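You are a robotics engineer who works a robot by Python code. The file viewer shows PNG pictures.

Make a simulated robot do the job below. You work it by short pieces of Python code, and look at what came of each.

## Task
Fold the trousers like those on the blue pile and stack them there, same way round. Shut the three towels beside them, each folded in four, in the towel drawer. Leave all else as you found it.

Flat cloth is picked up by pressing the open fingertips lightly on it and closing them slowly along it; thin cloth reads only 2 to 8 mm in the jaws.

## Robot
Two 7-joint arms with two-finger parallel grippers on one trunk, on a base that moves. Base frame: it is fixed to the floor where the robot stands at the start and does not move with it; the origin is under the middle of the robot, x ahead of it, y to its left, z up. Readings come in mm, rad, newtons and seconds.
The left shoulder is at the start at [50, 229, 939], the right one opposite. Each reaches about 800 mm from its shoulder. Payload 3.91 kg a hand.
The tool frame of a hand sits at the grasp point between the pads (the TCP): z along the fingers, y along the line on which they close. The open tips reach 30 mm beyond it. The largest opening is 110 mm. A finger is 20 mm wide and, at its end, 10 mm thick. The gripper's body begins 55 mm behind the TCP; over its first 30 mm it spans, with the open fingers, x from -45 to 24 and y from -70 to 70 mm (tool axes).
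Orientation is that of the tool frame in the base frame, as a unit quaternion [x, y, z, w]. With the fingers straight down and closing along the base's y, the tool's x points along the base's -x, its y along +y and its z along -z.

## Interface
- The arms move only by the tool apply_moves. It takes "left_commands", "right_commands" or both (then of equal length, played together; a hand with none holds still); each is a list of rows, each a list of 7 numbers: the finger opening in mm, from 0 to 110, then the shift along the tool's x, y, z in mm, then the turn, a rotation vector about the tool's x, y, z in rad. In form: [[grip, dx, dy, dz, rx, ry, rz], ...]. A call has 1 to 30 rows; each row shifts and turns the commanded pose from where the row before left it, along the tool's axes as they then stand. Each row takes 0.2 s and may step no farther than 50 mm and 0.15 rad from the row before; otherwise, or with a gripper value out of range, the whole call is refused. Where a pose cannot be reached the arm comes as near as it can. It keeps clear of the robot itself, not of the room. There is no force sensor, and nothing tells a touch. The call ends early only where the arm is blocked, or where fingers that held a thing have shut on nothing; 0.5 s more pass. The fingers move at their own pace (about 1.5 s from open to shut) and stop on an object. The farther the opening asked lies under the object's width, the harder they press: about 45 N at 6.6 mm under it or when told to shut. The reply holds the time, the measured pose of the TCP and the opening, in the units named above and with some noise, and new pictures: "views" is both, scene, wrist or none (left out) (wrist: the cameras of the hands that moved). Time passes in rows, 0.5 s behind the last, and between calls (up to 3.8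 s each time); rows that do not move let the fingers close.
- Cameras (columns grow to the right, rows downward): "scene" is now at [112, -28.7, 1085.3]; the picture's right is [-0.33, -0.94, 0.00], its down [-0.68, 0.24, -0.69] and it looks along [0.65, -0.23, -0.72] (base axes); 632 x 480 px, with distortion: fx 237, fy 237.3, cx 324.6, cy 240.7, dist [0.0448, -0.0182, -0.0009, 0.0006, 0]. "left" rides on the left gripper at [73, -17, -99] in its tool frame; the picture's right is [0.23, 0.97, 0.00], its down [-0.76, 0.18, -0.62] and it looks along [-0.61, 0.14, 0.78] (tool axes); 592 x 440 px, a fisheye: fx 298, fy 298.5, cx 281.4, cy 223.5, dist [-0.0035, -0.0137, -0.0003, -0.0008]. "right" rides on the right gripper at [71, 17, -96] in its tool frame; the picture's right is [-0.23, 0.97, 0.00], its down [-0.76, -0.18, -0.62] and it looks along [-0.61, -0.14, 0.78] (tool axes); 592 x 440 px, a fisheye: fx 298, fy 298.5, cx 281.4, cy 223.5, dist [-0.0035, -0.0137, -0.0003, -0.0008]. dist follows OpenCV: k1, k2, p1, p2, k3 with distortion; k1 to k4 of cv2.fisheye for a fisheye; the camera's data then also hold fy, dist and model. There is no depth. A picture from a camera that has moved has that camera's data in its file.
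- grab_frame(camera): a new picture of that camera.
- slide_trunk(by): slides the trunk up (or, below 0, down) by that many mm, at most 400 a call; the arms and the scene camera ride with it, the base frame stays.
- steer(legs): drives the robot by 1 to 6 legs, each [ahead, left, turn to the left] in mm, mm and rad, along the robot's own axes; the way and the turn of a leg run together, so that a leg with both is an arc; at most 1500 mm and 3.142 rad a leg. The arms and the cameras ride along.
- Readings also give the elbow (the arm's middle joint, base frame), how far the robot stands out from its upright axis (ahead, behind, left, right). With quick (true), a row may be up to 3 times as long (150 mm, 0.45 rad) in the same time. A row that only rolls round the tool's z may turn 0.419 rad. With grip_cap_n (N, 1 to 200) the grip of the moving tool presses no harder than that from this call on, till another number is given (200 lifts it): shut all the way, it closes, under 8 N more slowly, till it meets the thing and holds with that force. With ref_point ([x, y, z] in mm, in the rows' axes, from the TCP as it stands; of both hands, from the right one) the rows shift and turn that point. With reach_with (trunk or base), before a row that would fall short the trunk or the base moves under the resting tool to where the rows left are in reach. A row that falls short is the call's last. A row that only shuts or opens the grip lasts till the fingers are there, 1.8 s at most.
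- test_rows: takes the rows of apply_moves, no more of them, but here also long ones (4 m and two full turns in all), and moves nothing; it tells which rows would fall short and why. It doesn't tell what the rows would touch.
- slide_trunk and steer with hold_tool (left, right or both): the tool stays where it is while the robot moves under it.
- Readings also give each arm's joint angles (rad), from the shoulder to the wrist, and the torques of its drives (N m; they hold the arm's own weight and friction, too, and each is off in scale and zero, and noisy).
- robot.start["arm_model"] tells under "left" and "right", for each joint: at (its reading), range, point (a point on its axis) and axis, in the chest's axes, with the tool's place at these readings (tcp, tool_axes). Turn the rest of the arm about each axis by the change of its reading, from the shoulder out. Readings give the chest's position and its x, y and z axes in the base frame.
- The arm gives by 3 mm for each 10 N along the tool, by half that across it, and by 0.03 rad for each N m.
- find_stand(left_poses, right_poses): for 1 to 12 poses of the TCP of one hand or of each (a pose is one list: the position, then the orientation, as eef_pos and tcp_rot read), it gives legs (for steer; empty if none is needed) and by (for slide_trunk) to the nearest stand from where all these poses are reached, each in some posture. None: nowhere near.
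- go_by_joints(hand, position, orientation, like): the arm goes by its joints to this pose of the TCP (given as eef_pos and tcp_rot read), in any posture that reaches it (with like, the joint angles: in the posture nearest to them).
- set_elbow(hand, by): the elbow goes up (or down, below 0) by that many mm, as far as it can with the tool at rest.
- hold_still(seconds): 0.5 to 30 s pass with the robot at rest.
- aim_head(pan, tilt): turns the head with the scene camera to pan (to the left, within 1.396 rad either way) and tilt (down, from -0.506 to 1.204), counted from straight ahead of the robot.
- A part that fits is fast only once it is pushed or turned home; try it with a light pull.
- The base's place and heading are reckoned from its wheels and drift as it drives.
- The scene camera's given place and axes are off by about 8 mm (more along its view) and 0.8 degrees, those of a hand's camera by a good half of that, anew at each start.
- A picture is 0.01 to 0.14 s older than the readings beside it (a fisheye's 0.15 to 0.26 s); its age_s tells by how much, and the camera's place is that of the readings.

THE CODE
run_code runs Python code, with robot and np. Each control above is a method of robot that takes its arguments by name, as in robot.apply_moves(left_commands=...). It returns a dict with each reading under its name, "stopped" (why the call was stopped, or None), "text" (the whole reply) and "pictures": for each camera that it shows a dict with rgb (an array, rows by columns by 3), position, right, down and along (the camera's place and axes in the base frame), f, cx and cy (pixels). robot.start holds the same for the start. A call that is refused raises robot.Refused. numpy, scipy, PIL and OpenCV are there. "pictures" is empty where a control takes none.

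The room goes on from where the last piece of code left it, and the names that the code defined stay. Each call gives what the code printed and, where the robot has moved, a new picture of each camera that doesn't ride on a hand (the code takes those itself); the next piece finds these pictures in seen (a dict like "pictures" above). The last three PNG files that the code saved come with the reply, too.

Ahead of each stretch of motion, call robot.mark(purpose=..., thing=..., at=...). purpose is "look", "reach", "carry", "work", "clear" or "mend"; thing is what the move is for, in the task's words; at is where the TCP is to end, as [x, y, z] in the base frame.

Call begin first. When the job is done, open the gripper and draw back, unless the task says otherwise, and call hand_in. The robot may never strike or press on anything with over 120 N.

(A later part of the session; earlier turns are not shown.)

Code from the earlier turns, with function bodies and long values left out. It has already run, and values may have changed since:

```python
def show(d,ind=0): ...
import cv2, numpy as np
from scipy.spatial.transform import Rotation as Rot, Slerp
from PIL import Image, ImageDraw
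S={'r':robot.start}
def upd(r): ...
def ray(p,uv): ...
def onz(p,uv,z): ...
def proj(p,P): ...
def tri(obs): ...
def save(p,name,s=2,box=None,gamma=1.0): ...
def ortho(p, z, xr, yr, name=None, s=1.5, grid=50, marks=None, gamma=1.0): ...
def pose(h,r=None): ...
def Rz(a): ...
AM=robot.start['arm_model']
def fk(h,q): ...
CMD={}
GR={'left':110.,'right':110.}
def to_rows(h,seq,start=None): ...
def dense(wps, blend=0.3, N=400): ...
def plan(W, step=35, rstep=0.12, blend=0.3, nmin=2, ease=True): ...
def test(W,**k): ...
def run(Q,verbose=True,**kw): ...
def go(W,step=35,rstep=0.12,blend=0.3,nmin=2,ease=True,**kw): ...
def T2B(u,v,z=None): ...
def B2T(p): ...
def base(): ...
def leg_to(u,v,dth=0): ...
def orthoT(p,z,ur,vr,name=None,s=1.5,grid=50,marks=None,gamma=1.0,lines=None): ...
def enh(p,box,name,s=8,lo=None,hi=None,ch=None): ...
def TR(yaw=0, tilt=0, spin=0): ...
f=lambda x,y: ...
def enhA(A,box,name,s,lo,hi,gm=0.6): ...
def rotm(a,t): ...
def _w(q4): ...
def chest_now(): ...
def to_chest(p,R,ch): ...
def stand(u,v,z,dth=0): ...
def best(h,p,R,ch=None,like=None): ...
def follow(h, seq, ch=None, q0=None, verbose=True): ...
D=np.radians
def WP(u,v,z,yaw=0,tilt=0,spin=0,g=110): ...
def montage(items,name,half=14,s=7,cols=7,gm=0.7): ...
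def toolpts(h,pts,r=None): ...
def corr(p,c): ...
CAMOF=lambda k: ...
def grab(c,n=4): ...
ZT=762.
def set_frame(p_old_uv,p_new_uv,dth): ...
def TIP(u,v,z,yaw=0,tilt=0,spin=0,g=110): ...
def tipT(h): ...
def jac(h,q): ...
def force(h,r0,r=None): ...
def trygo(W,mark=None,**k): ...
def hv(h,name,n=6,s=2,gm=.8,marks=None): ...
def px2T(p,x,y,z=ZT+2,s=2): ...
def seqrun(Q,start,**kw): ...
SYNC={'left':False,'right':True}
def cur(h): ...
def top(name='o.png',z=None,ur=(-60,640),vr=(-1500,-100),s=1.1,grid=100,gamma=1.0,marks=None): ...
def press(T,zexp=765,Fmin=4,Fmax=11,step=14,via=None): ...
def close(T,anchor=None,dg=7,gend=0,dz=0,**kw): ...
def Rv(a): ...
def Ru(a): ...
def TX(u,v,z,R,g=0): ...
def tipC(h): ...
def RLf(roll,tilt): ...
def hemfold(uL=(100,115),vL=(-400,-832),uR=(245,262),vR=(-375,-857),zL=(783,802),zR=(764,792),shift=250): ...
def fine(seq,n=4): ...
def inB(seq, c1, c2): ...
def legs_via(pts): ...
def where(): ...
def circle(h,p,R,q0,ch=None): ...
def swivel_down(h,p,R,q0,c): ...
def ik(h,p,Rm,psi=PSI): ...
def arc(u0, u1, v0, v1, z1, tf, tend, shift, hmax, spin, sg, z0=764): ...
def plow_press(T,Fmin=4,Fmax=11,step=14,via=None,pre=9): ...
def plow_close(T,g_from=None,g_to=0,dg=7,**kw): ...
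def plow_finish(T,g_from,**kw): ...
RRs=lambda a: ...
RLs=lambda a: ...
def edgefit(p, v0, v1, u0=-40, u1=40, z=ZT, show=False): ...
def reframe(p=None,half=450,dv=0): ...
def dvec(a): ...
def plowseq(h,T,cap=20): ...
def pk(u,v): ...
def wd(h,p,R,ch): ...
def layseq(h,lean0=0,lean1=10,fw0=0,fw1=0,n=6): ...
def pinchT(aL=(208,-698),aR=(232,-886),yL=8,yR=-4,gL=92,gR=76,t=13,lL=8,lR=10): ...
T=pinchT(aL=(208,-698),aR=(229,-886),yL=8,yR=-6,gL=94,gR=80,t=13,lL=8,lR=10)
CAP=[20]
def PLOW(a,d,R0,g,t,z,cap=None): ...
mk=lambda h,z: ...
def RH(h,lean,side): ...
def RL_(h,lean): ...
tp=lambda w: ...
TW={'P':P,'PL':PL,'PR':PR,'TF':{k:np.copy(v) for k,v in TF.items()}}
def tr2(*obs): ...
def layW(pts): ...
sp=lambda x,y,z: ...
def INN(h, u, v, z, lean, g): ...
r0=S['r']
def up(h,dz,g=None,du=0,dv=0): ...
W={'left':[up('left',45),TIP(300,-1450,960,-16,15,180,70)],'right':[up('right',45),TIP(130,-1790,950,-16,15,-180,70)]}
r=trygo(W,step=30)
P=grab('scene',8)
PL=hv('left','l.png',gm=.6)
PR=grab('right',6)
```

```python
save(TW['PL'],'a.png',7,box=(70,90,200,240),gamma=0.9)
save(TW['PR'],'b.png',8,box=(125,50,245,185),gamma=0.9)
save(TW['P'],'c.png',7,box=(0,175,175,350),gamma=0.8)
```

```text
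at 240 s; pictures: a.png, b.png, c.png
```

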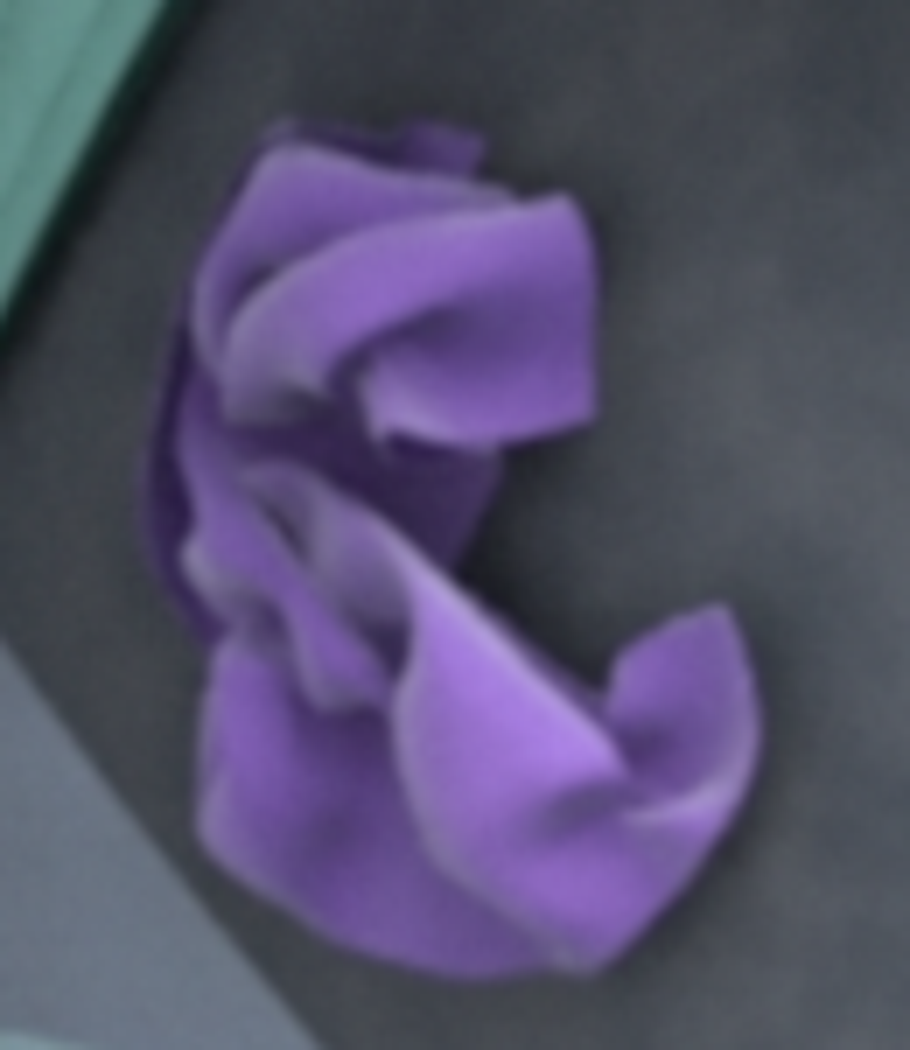

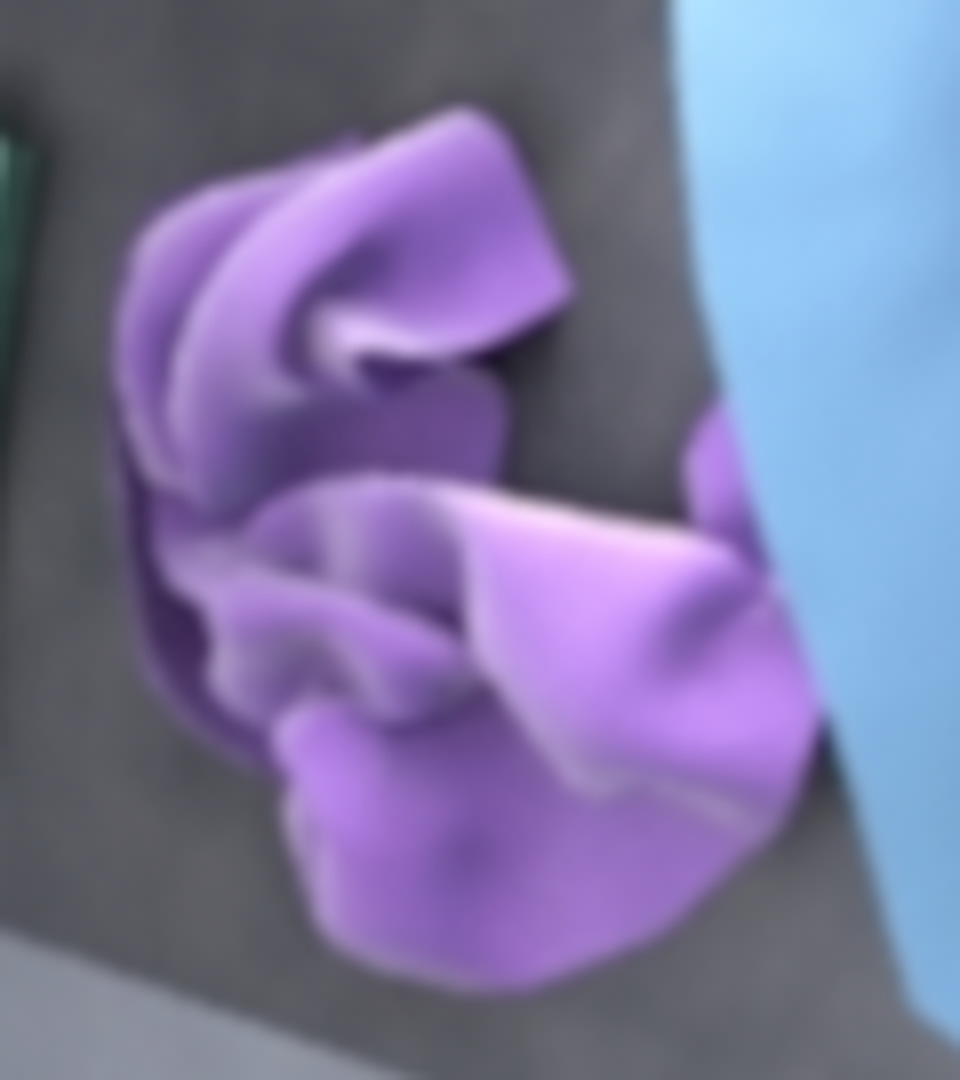

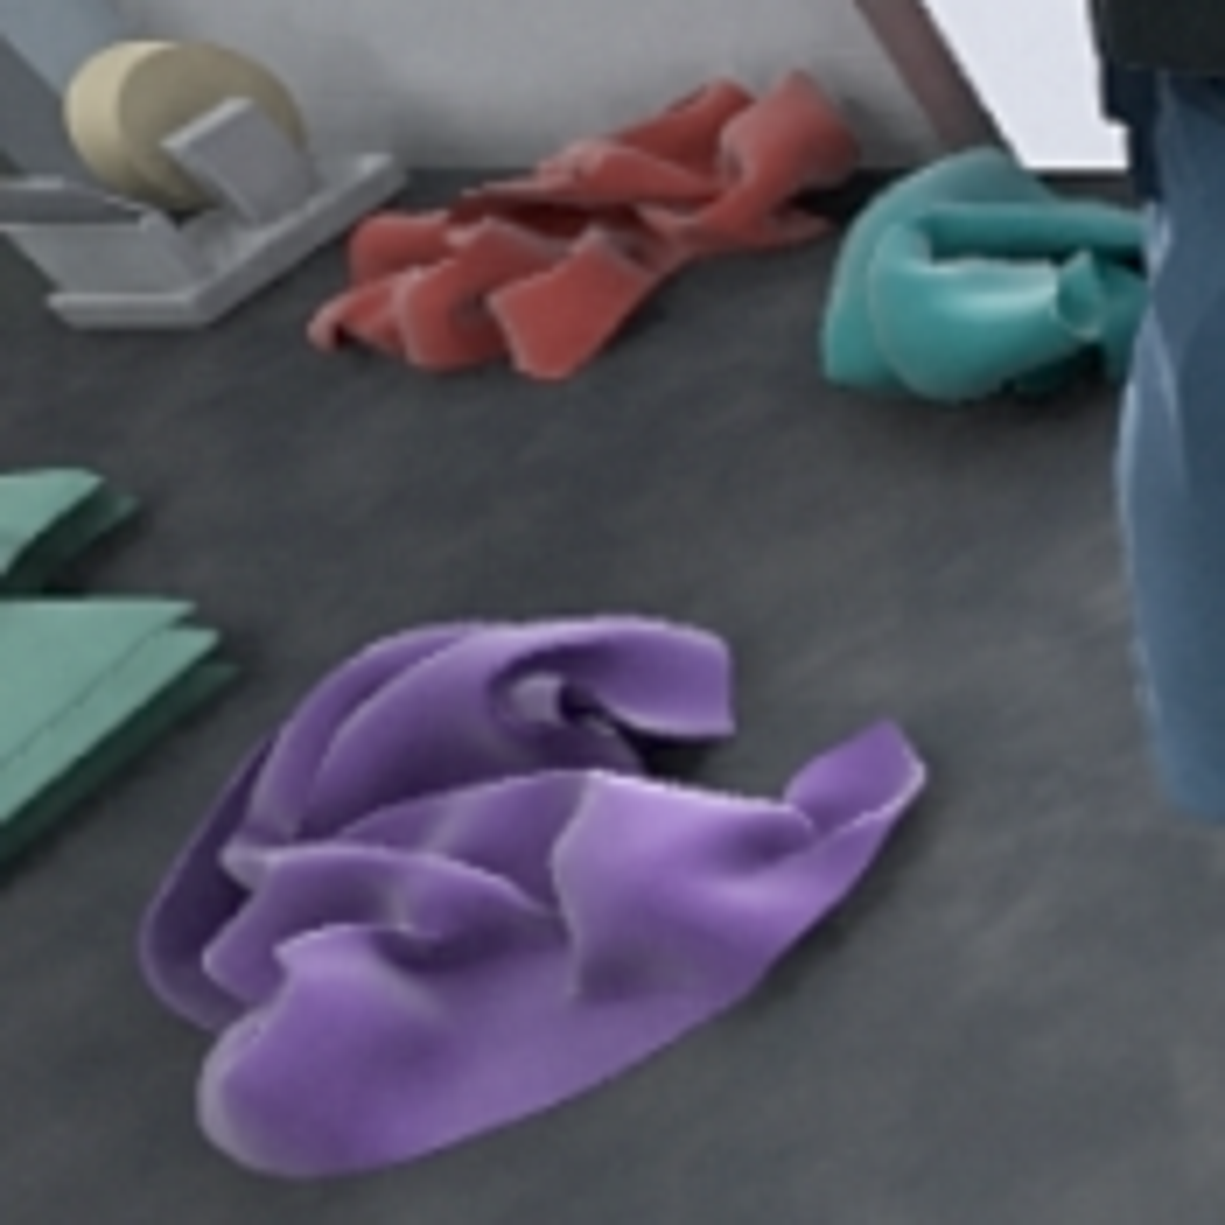

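```python
c,vm,k,n,N=edgefit(P,-1680,-1100); print(c,vm,k,n,N)
if n>25: set_frame((c,vm),(0,vm),-np.arctan(k))
print(where())
robot.mark(purpose='reach',thing='purple towel',at=[float(x) for x in T2B(215,-240,800)])
r=upd(robot.steer(legs=legs_via([(-345,-1300,0),(-330,-440,0)]))); print(r['stopped'])
for h in T: CMD[h]=pose(h)
print(where())
P=grab('scene',8); c,vm,k,n,N=edgefit(P,-900,-400); print(c,vm,k,n,N)
save(P,'s.png',2); PL=hv('left','l.png'); PR=hv('right','r.png')
```

```text
0.07936507936507937 -1432.0 0.00015901017665130568 63 73
[ -312.6 -1599.2   -16.7  1114.1]
None
[-3.2810e+02 -4.6510e+02 -7.0000e-01  1.1141e+03]
10.508196721311476 -649.5081967213115 0.017977322566550432 61 63
at 250 s; pictures: scene, s.png, l.png, r.png
```

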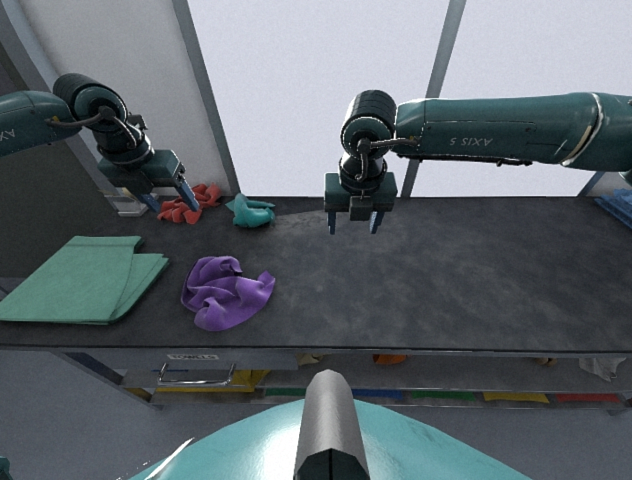

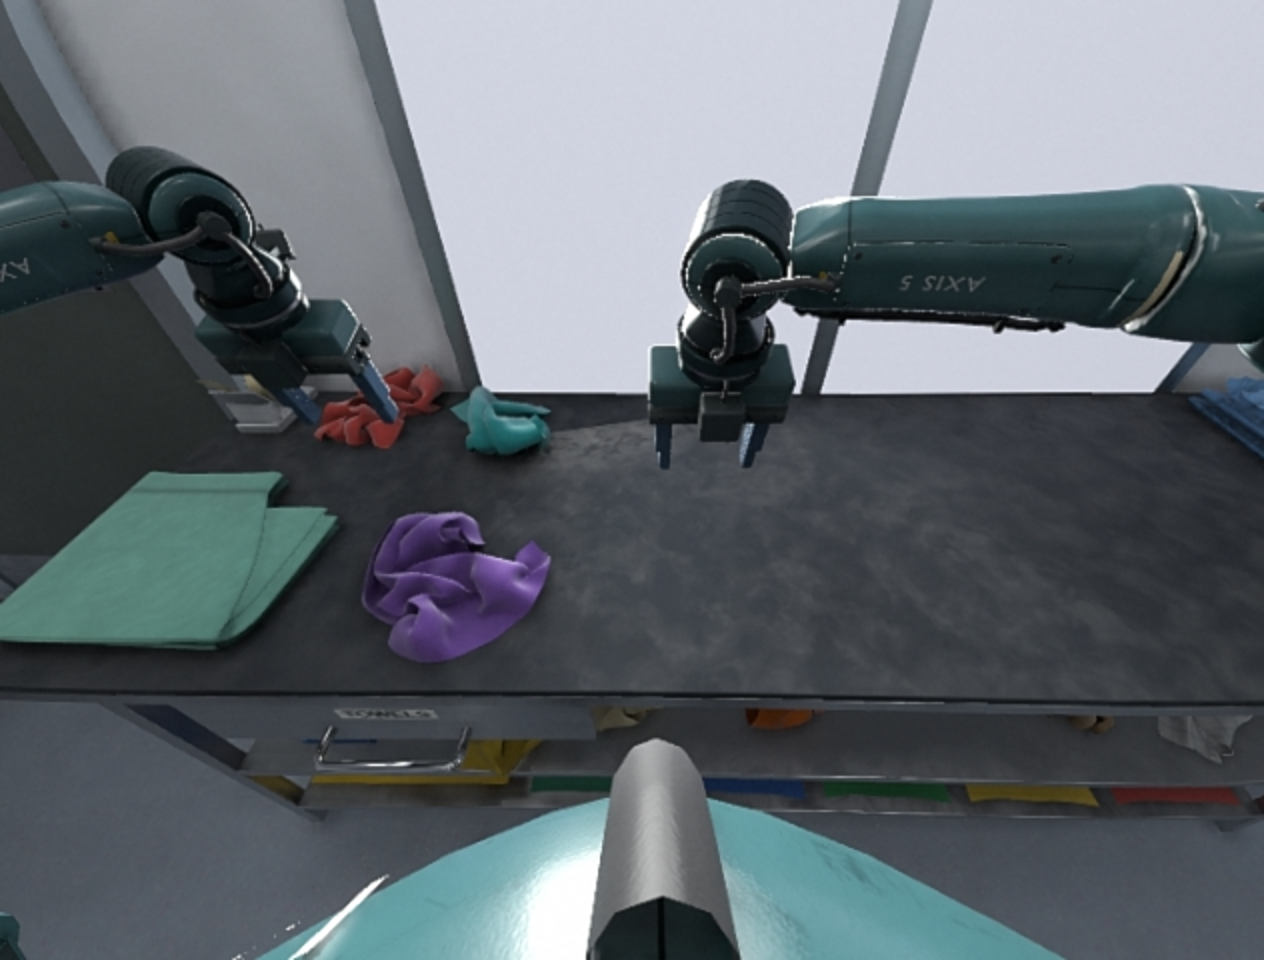

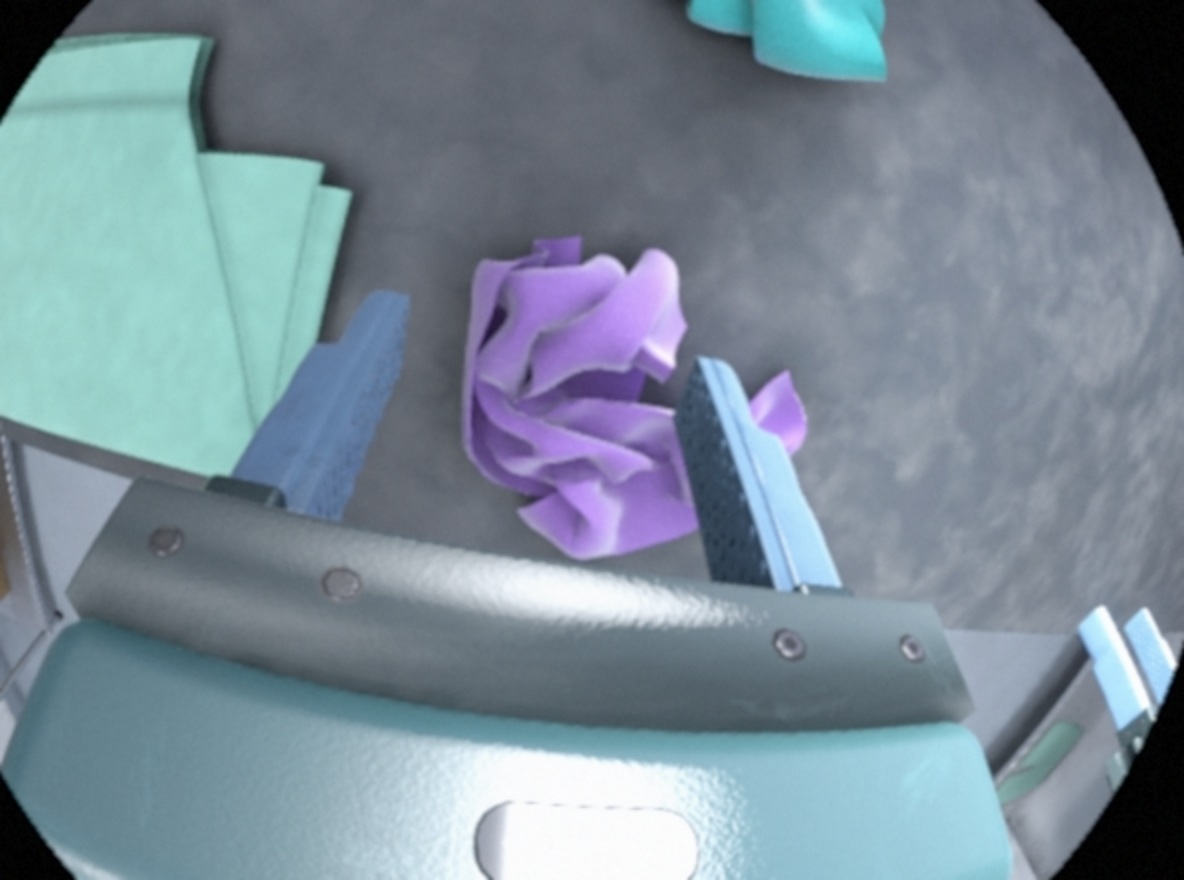

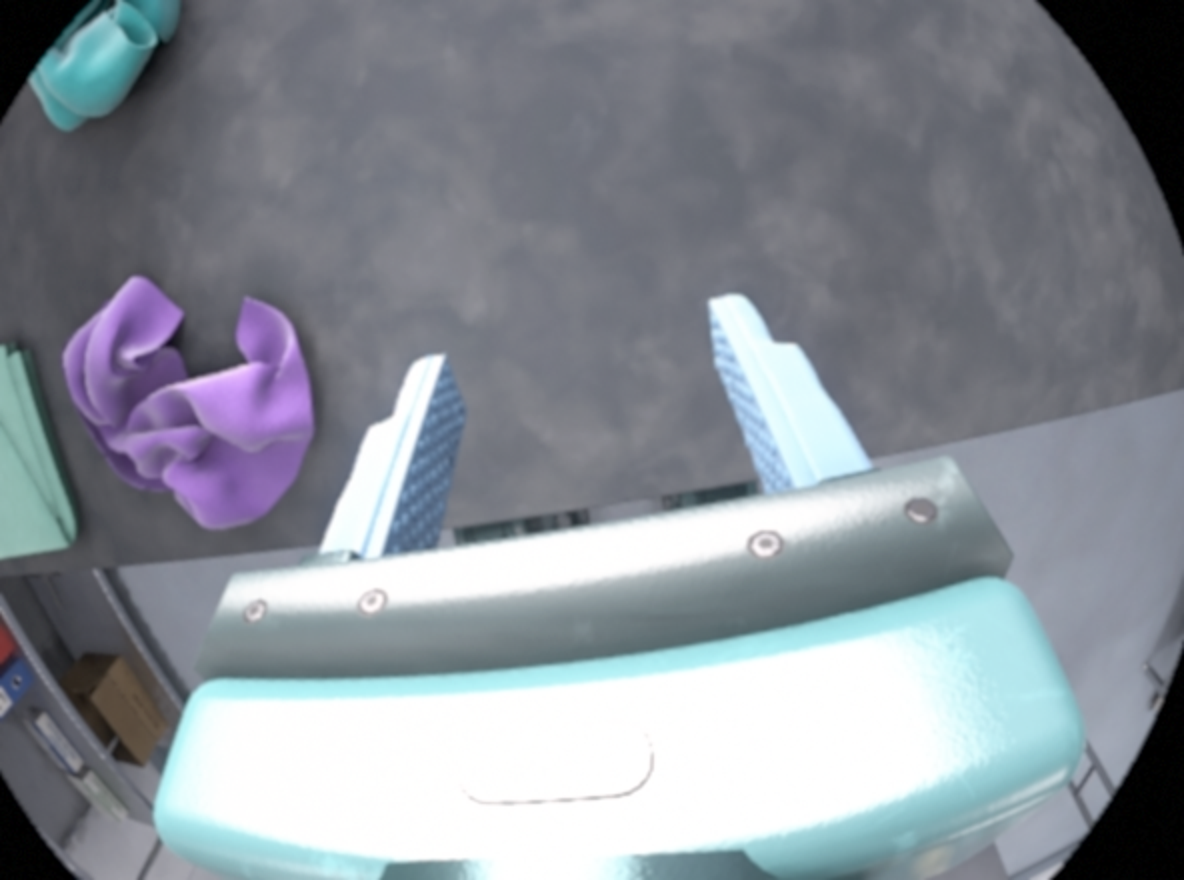

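```python
set_frame((c,vm),(0,vm),-np.arctan(k)); print(where())
PL=grab('left',12); PR=grab('right',12); P=grab('scene',12)
def zoom(p,name,box,s=8,gm=0.9,sharp=1.0,marks=None):
    a=p['rgb'].astype(np.float32)[box[1]:box[3],box[0]:box[2]]
    a=cv2.resize(a,None,fx=s,fy=s,interpolation=cv2.INTER_CUBIC)
    if sharp: a=a+sharp*(a-cv2.GaussianBlur(a,(0,0),s*1.3))
    im=Image.fromarray((255*(np.clip(a,0,255)/255)**gm).astype(np.uint8)); d=ImageDraw.Draw(im)
    for x in range((box[0]+9)//10*10,box[2],10):
        X=(x+.5-box[0])*s; d.line([X,0,X,6],fill=(255,255,0)); d.text((X-8,7),str(x),fill=(255,255,0))
    for y in range((box[1]+9)//10*10,box[3],10):
        Y=(y+.5-box[1])*s; d.line([0,Y,6,Y],fill=(255,255,0)); d.text((8,Y-5),str(y),fill=(255,255,0))
    for m in marks or []:
        x,y=(proj(p,T2B(*m))[0]+.5-np.array(box[:2]))*s; d.ellipse([x-5,y-5,x+5,y+5],outline=(255,0,0),width=2)
    im.save(name); ZB[name]=(p,box,s)
ZB={}
def zp(name,x,y):
    p,box,s=ZB[name]; return (p,(box[0]+x/s-.5,box[1]+y/s-.5))
def ztri(*obs):
    X,res=tri([zp(*o) for o in obs]); return B2T(X).round(1),[r.tolist() for r in res]
def zon(name,x,y,z=ZT+2):
    p,uv=zp(name,x,y); return B2T(onz(p,uv,z))[0].round(1)
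zoom(PL,'a.png',(220,105,415,290),6); zoom(PR,'b.png',(22,128,170,275),7); zoom(P,'c.png',(170,245,290,340),9)
```

```text
[-3.4190e+02 -4.7120e+02  3.0000e-01  1.1141e+03]
at 250 s; pictures: a.png, b.png, c.png
```

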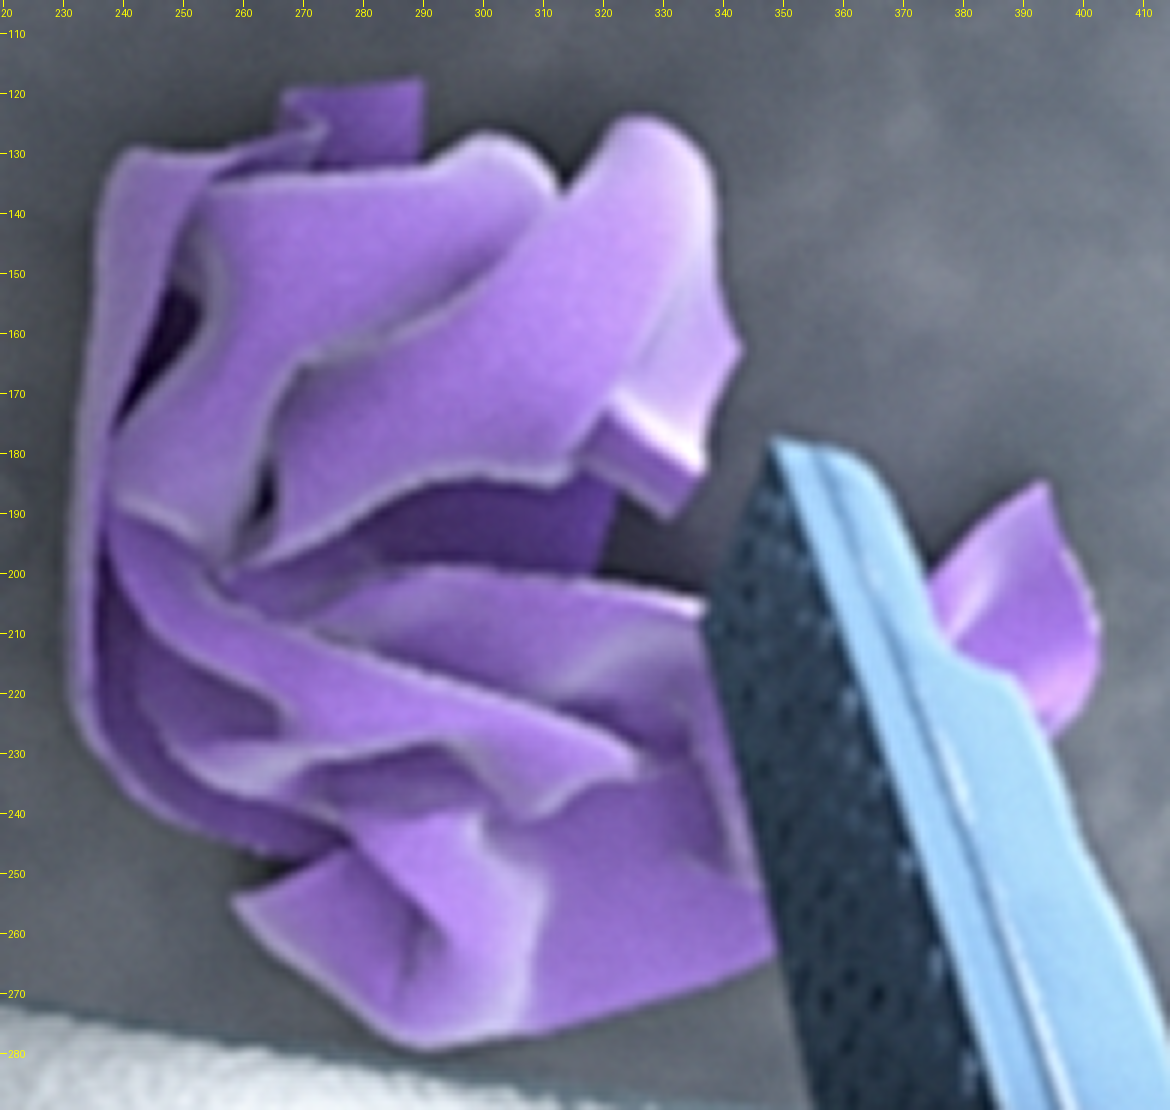

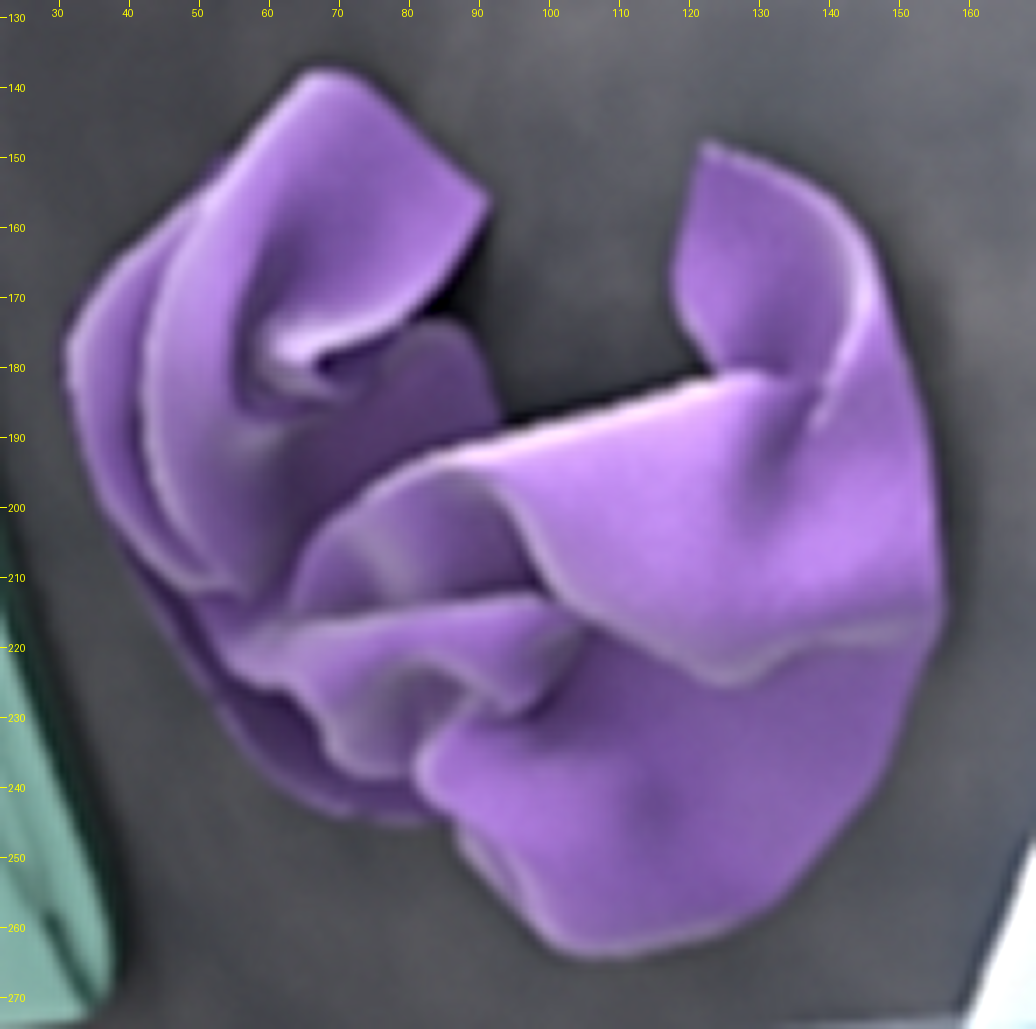

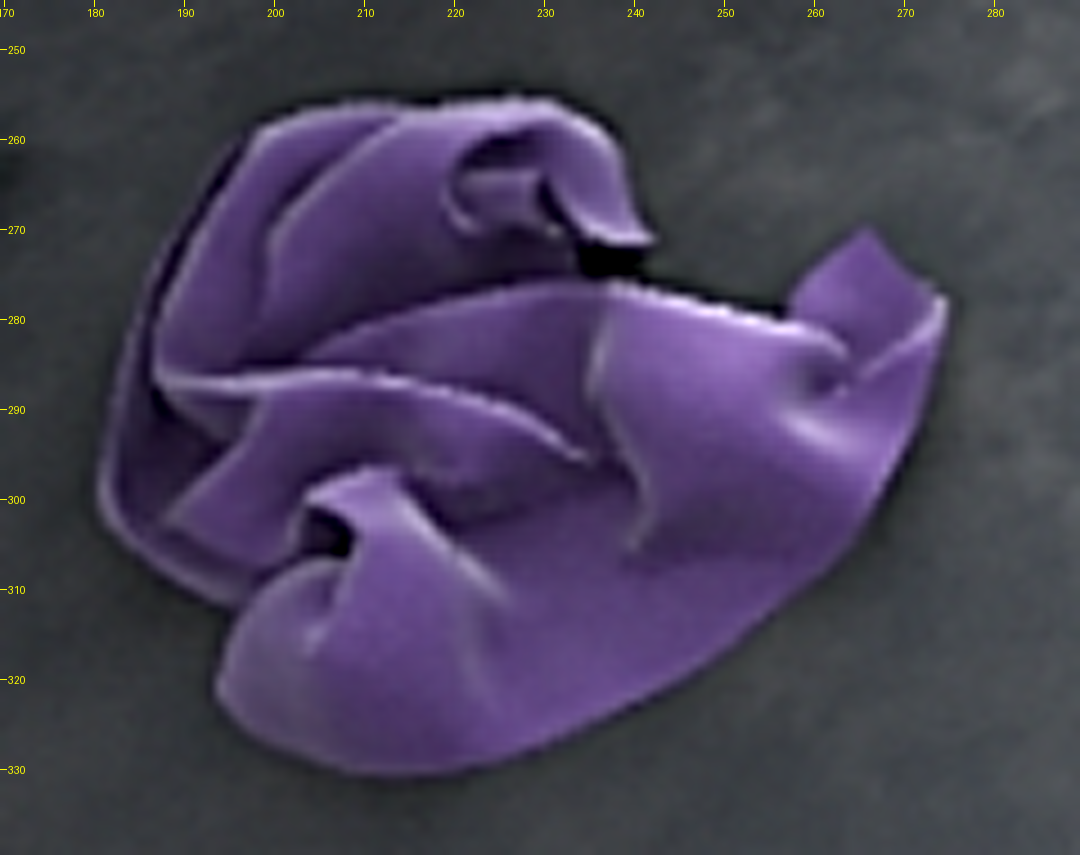

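```python
print('A',ztri(('a.png',1043,482),('b.png',706,142),('c.png',868,226)))
print('B',ztri(('a.png',743,350),('b.png',492,200),('c.png',655,240)))
print('A edge right',ztri(('b.png',868,290),('c.png',945,300)), 'A left',zon('b.png',672,280,768),zon('a.png',930,572,768),zon('c.png',790,300,768))
print('C',zon('a.png',422,78))
print('D',zon('a.png',232,903),zon('a.png',232,903,780),zon('a.png',425,1050,775),zon('c.png',218,690,775),zon('c.png',400,775,770),zon('b.png',600,958,770))
orthoT(PL,770,(0,320),(-360,-40),'o.png',s=3,grid=50); orthoT(PR,770,(0,320),(-360,-40),'o1.png',s=3,grid=50); orthoT(P,770,(0,320),(-360,-40),'o2.png',s=3,grid=50)
```

```text
A (array([ 191.4, -309.4,  775.6]), [[-0.5, 1.4], [-1.4, -1.5], [0.4, 0.4]])
B (array([ 197.3, -242.4,  761.1]), [[-0.7, 1.6], [-1.8, -1.4], [0.7, 0.6]])
A edge right (array([ 155.3, -340.2,  787. ]), [[-1.4, 0.0], [0.6, 0.4]]) A left [ 166.5 -288.8  768. ] [ 166.5 -295.4  768. ] [ 171.2 -288.3  768. ]
C [ 234.1 -165.6  764. ]
D [  56.4 -171.6  764. ] [  65.3 -169.5  780. ] [  35.1 -220.3  775. ] [  45.6 -179.2  775. ] [  26.7 -228.5  770. ] [  32.4 -203.   770. ]
at 250 s; pictures: o.png, o1.png, o2.png
```

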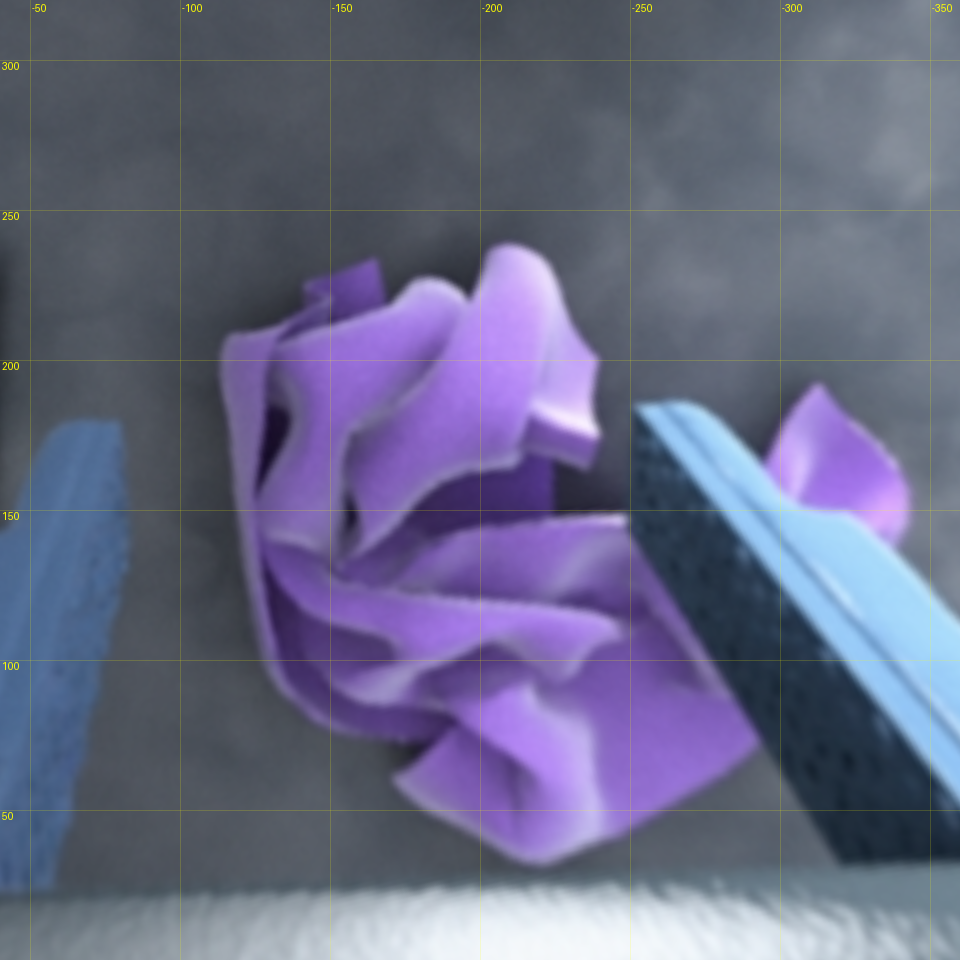

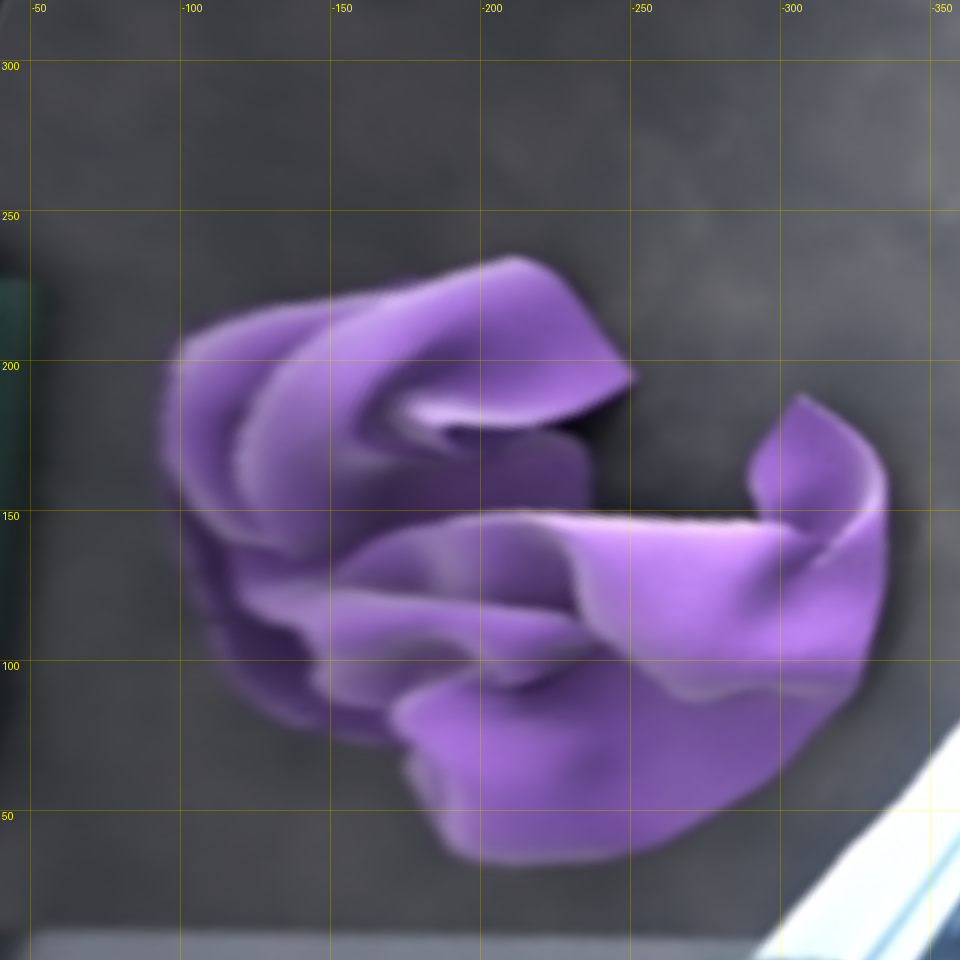

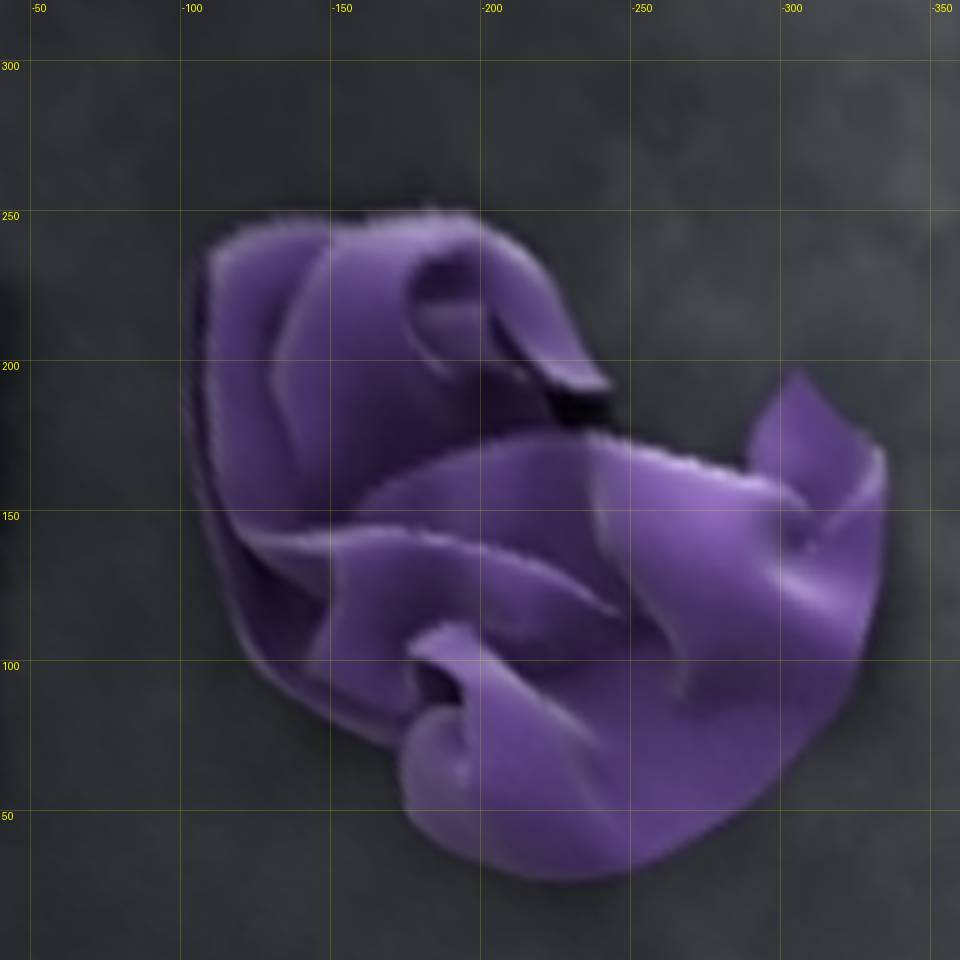

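```python
CAP[0]=8
def RT(spin,fw=0,side=0): return Rv(fw)*Ru(side)*TR(0,0,D(spin))
def PT(a,ang,spin,g=42,t=2,lean=0,z=None):
    # plow pinch: inner finger at a, outer finger toward ang (deg); lean about the closing line
    d=dvec(ang); dB=np.r_[T2B(*d)-T2B(0,0),0]
    o=dict(a=a,d=d,R=Rot.from_rotvec(dB*D(lean))*TR(0,0,D(spin)),g=g,t=t)
    if z: o['z']=z
    return o
T={'left':PT((52,-202),84,174,lean=-4),'right':PT((161,-311),3,-87,lean=12)}
mk=lambda h,z:PLOW(T[h]['a'],T[h]['d'],T[h]['R'],T[h]['g'],T[h]['t'],z)
for h in T: print(h,np.round(B2T(T2B(0,0,0)+T[h]['R'].apply([0,0,100])),0),best(h,*mk(h,765)[:2]))
# the spread and lay, for a reach check
def sym(u,vc,w,z,fw,sp=45,side=0,g=0): return {'left':TX(u,vc+w/2,z,RT(180+sp,fw,-side),g),'right':TX(u,vc-w/2,z,RT(-180-sp,fw,side),g)}
vc=-480
path=[sym(60,vc+40,230,1000,25),sym(20,vc,270,1060,35),sym(-20,vc,272,990,35),sym(265,vc,272,900,15),sym(200,vc,272,890,8),sym(64,vc,272,770,0)]
for h in T: follow(h,fine([mk(h,765),mk(h,850)]+[p[h] for p in path],5))
```

```text
left [   7.   -1. -100.] d 371 | m 0.81 q [ 1.36  1.15 -1.75  1.97 -1.82  1.18  0.76] el [191. 503. -35.] | m -1.00 q [ 2.17  0.09  2.97  1.97 -2.33 -0.21  2.07] el [316. 260. 158.]
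right [ -1.  21. -98.] out of reach
left row 17 out of reach
right row 0 out of reach
at 250 s; pictures: none, as the robot has not moved
```

```python
print(AM['right']['point'],AM['right']['tcp'])
ch=chest_now()
def wrist(h,w,ch=None):
    ch=ch or chest_now(); p=w[0]-w[1].apply([0,0,190.]); l=Rz(-ch[1]).apply(p-np.r_[ch[0][:2],0]); l[2]-=ch[0][2]; return l.round()
print(wrist('right',mk('right',765)),[wrist('left',p['left']) for p in path])
```

```text
[[50.0, -164.6, 0.0], [50.0, -229.0, 0.0], [101.7, -303.6, -20.2], [238.5, -468.7, -59.5], [316.5, -423.6, -20.7], [451.8, -298.7, 67.0], [451.9, -298.5, 12.0]] [452.2, -298.0, -123.0]
[ 537.  123. -133.] [array([310., 145.,  85.]), array([236., 125., 126.]), array([196., 126.,  56.]), array([551., 124.,  -2.]), array([512., 124.,  -6.]), array([ 407.,  125., -124.])]
at 250 s; pictures: none, as the robot has not moved
```

```python
T={'left':PT((52,-202),84,174,lean=0),'right':PT((161,-311),3,-87,lean=16)}
w0=where()
ch=stand(w0[0],w0[1],1044,D(w0[2]))
for h in T: follow(h,[mk(h,z) for z in (885,815,765)],ch)
for zc in (1150,1200):
  ch=stand(w0[0],w0[1],zc,D(w0[2]))
  for fw in (0,10,20):
    for side in (0,15):
      path=[sym(60,vc+40,230,1020,fw,side=side),sym(20,vc,270,1060,fw,side=side),sym(-20,vc,272,990,fw,side=side),sym(265,vc,272,900,10,side=side),sym(200,vc,272,890,5,side=side/2),sym(64,vc,272,770,0)]
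      print(zc,fw,side,[round(follow(h,fine([mk(h,765+zc-1044)]+[p[h] for p in path],5),ch,verbose=False),2) for h in T])
```

```text
left margin 0.51 first [ 2.11  1.14 -2.01  2.01 -1.32  1.5   0.7 ] last [ 1.8   1.14 -2.05  2.01 -1.56  1.25  0.74]
right margin 0.08 first [ 1.69 -0.31 -1.59  0.59 -1.25  1.45 -0.71] last [ 1.44 -0.32 -1.59  0.58 -1.43  1.3  -0.75]
1150 0 0 [np.float64(0.55), np.float64(0.07)]
1150 0 15 [np.float64(0.49), np.float64(0.08)]
1150 10 0 [np.float64(0.42), np.float64(0.07)]
1150 10 15 [np.float64(0.36), np.float64(0.07)]
1150 20 0 [np.float64(0.3), -1]
1150 20 15 [-9, -1]
1200 0 0 [np.float64(0.53), np.float64(0.07)]
1200 0 15 [np.float64(0.48), np.float64(0.07)]
1200 10 0 [np.float64(0.4), np.float64(0.07)]
1200 10 15 [np.float64(0.34), np.float64(0.07)]
1200 20 0 [-9, -1]
1200 20 15 [-9, -1]
at 250 s; pictures: none, as the robot has not moved
```

```python
for h in T: SYNC[h]=True
W={h:[mk(h,890)] for h in T}
robot.mark(purpose='reach',thing='purple towel',at=[float(x) for x in mk('right',765)[0]])
r=trygo(W,step=40,rstep=0.14)
if r:
    r=upd(robot.slide_trunk(by=-70))
    for h in T: CMD[h]=pose(h)
    print(where(),{h:tipC(h) for h in T})
    def tipmarks(h):
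        t=T[h]; a=np.array(t['a']); d=np.array(t['d']); n=np.array([-d[1],d[0]])
        return [(*(a+k*d+j*n),ZT+2) for k in (0,t['g']) for j in (-10,10)]
    PL=hv('left','l.png',marks=tipmarks('left')); PR=hv('right','r.png',marks=tipmarks('right'))
```

```text
13 rows: every row is in reach
left pos [ 637.7 -196.7  919.2] err [-0.5 -0.9  0.2] rot err 0.008 gap 42.1 q [1.751, 1.173, -1.798, 2.033, -1.506, 1.457, 0.737]
right pos [ 742.  -346.3  919.8] err [-0.7 -1.2 -0.8] rot err 0.007 gap 42.9 q [1.532, -0.293, -1.529, 0.628, -1.417, 1.396, -0.71]
[-3.4190e+02 -4.7160e+02  3.0000e-01  1.0454e+03] {'left': array([  54.1, -181.7,  819.9]), 'right': array([ 181.1, -301.4,  821.6])}
at 255 s; pictures: scene, l.png, r.png
```

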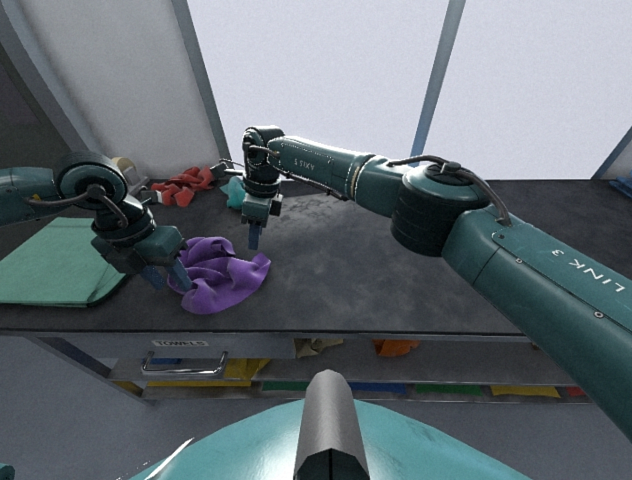

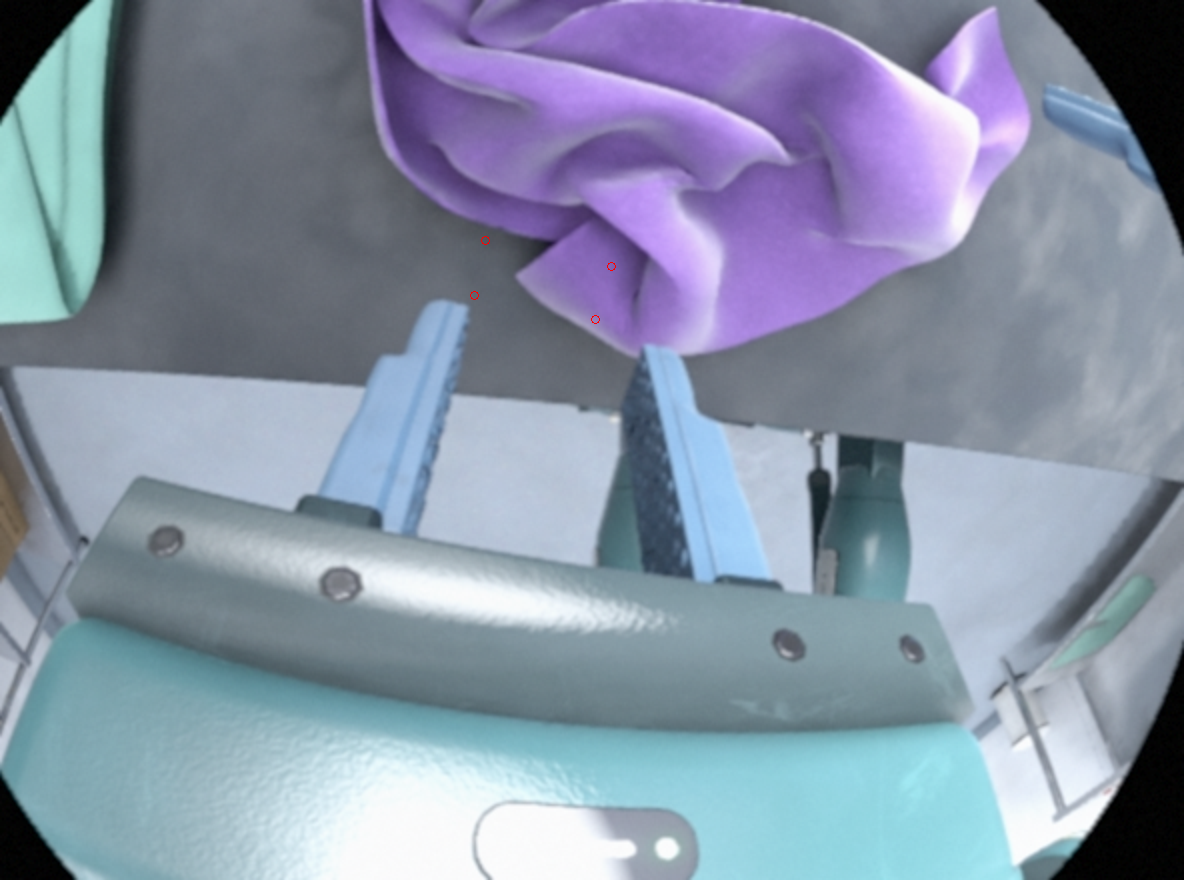

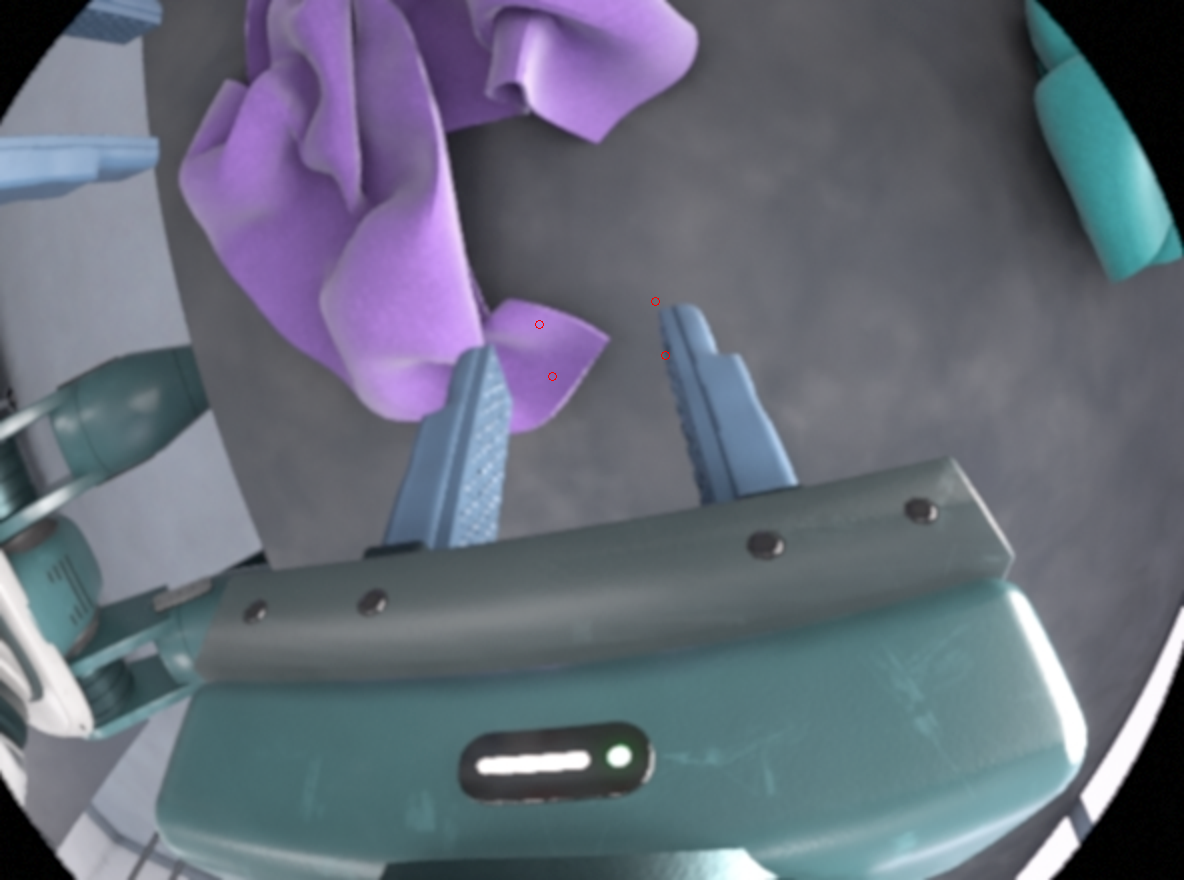

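```python
def hv(h,name,n=6,s=2,gm=.8,marks=None):
    p=grab(h,n); im=Image.fromarray((255*(p['rgb']/255.)**gm).astype(np.uint8)); im=im.resize((int(im.width*s),int(im.height*s)),Image.BICUBIC)
    d=ImageDraw.Draw(im)
    for m in marks or []:
        x,y=(proj(p,T2B(*m))[0]+.5)*s; d.ellipse([x-4,y-4,x+4,y+4],outline=(255,0,0))
    im.save(name); ZB[name]=(p,(0,0),s); return p
ZB['l.png']=(PL,(0,0),2); ZB['r.png']=(PR,(0,0),2)
print('D',ztri(('a.png',232,903),('l.png',517,275)),ztri(('a.png',232,903),('l.png',517,275),('r.png',230,80)))
print('A',ztri(('a.png',1043,482),('l.png',995,8),('r.png',609,339)))
print('ridge',ztri(('a.png',425,1048),('l.png',650,355),('r.png',182,178)))
```

```text
D (array([  51.7, -172.7,  755.5]), [[0.0, -0.0], [-0.1, 0.0]]) (array([  55.4, -172.2,  764.2]), [[0.3, 0.8], [-0.7, -0.2], [1.1, -0.4]])
A (array([ 189.6, -307.2,  779.3]), [[-1.2, 3.1], [-0.6, 0.0], [6.5, -0.2]])
ridge (array([  48.3, -213.9,  796.3]), [[-0.4, 0.5], [0.8, -0.3], [0.6, -0.4]])
at 255 s; pictures: none, as the robot has not moved
```

```python
T={'left':PT((55,-198),88,178,g=46,lean=0),'right':PT((162,-310),3,-87,g=44,lean=16)}
plow_press(T,pre=8,step=20)
PL=hv('left','a.png',n=3); PR=hv('right','b.png',n=3)
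r=plow_finish(T,g_from=None,dg=7,grip_cap_n=22)
PL=hv('left','l.png'); PR=hv('right','r.png')
montage([np.array(Image.open('a.png')),np.array(Image.open('b.png'))],'c.png') if False else None
```

```text
4 rows: every row is in reach
left dz -3 lag [0.  0.1 3.6] [-0.5  1.3  9.1]
right dz -3 lag [0.1 0.5 3.4] [ 0.7 -1.5  8.3]
left tip [  55.9 -196.1  763.9] [-0.  -1.2 10.3] gap 2.0
right tip [ 166.1 -300.7  768.7] [ 3.9 -1.8  7.5] gap 2.0
at 260 s; pictures: scene, b.png, l.png, r.png
```

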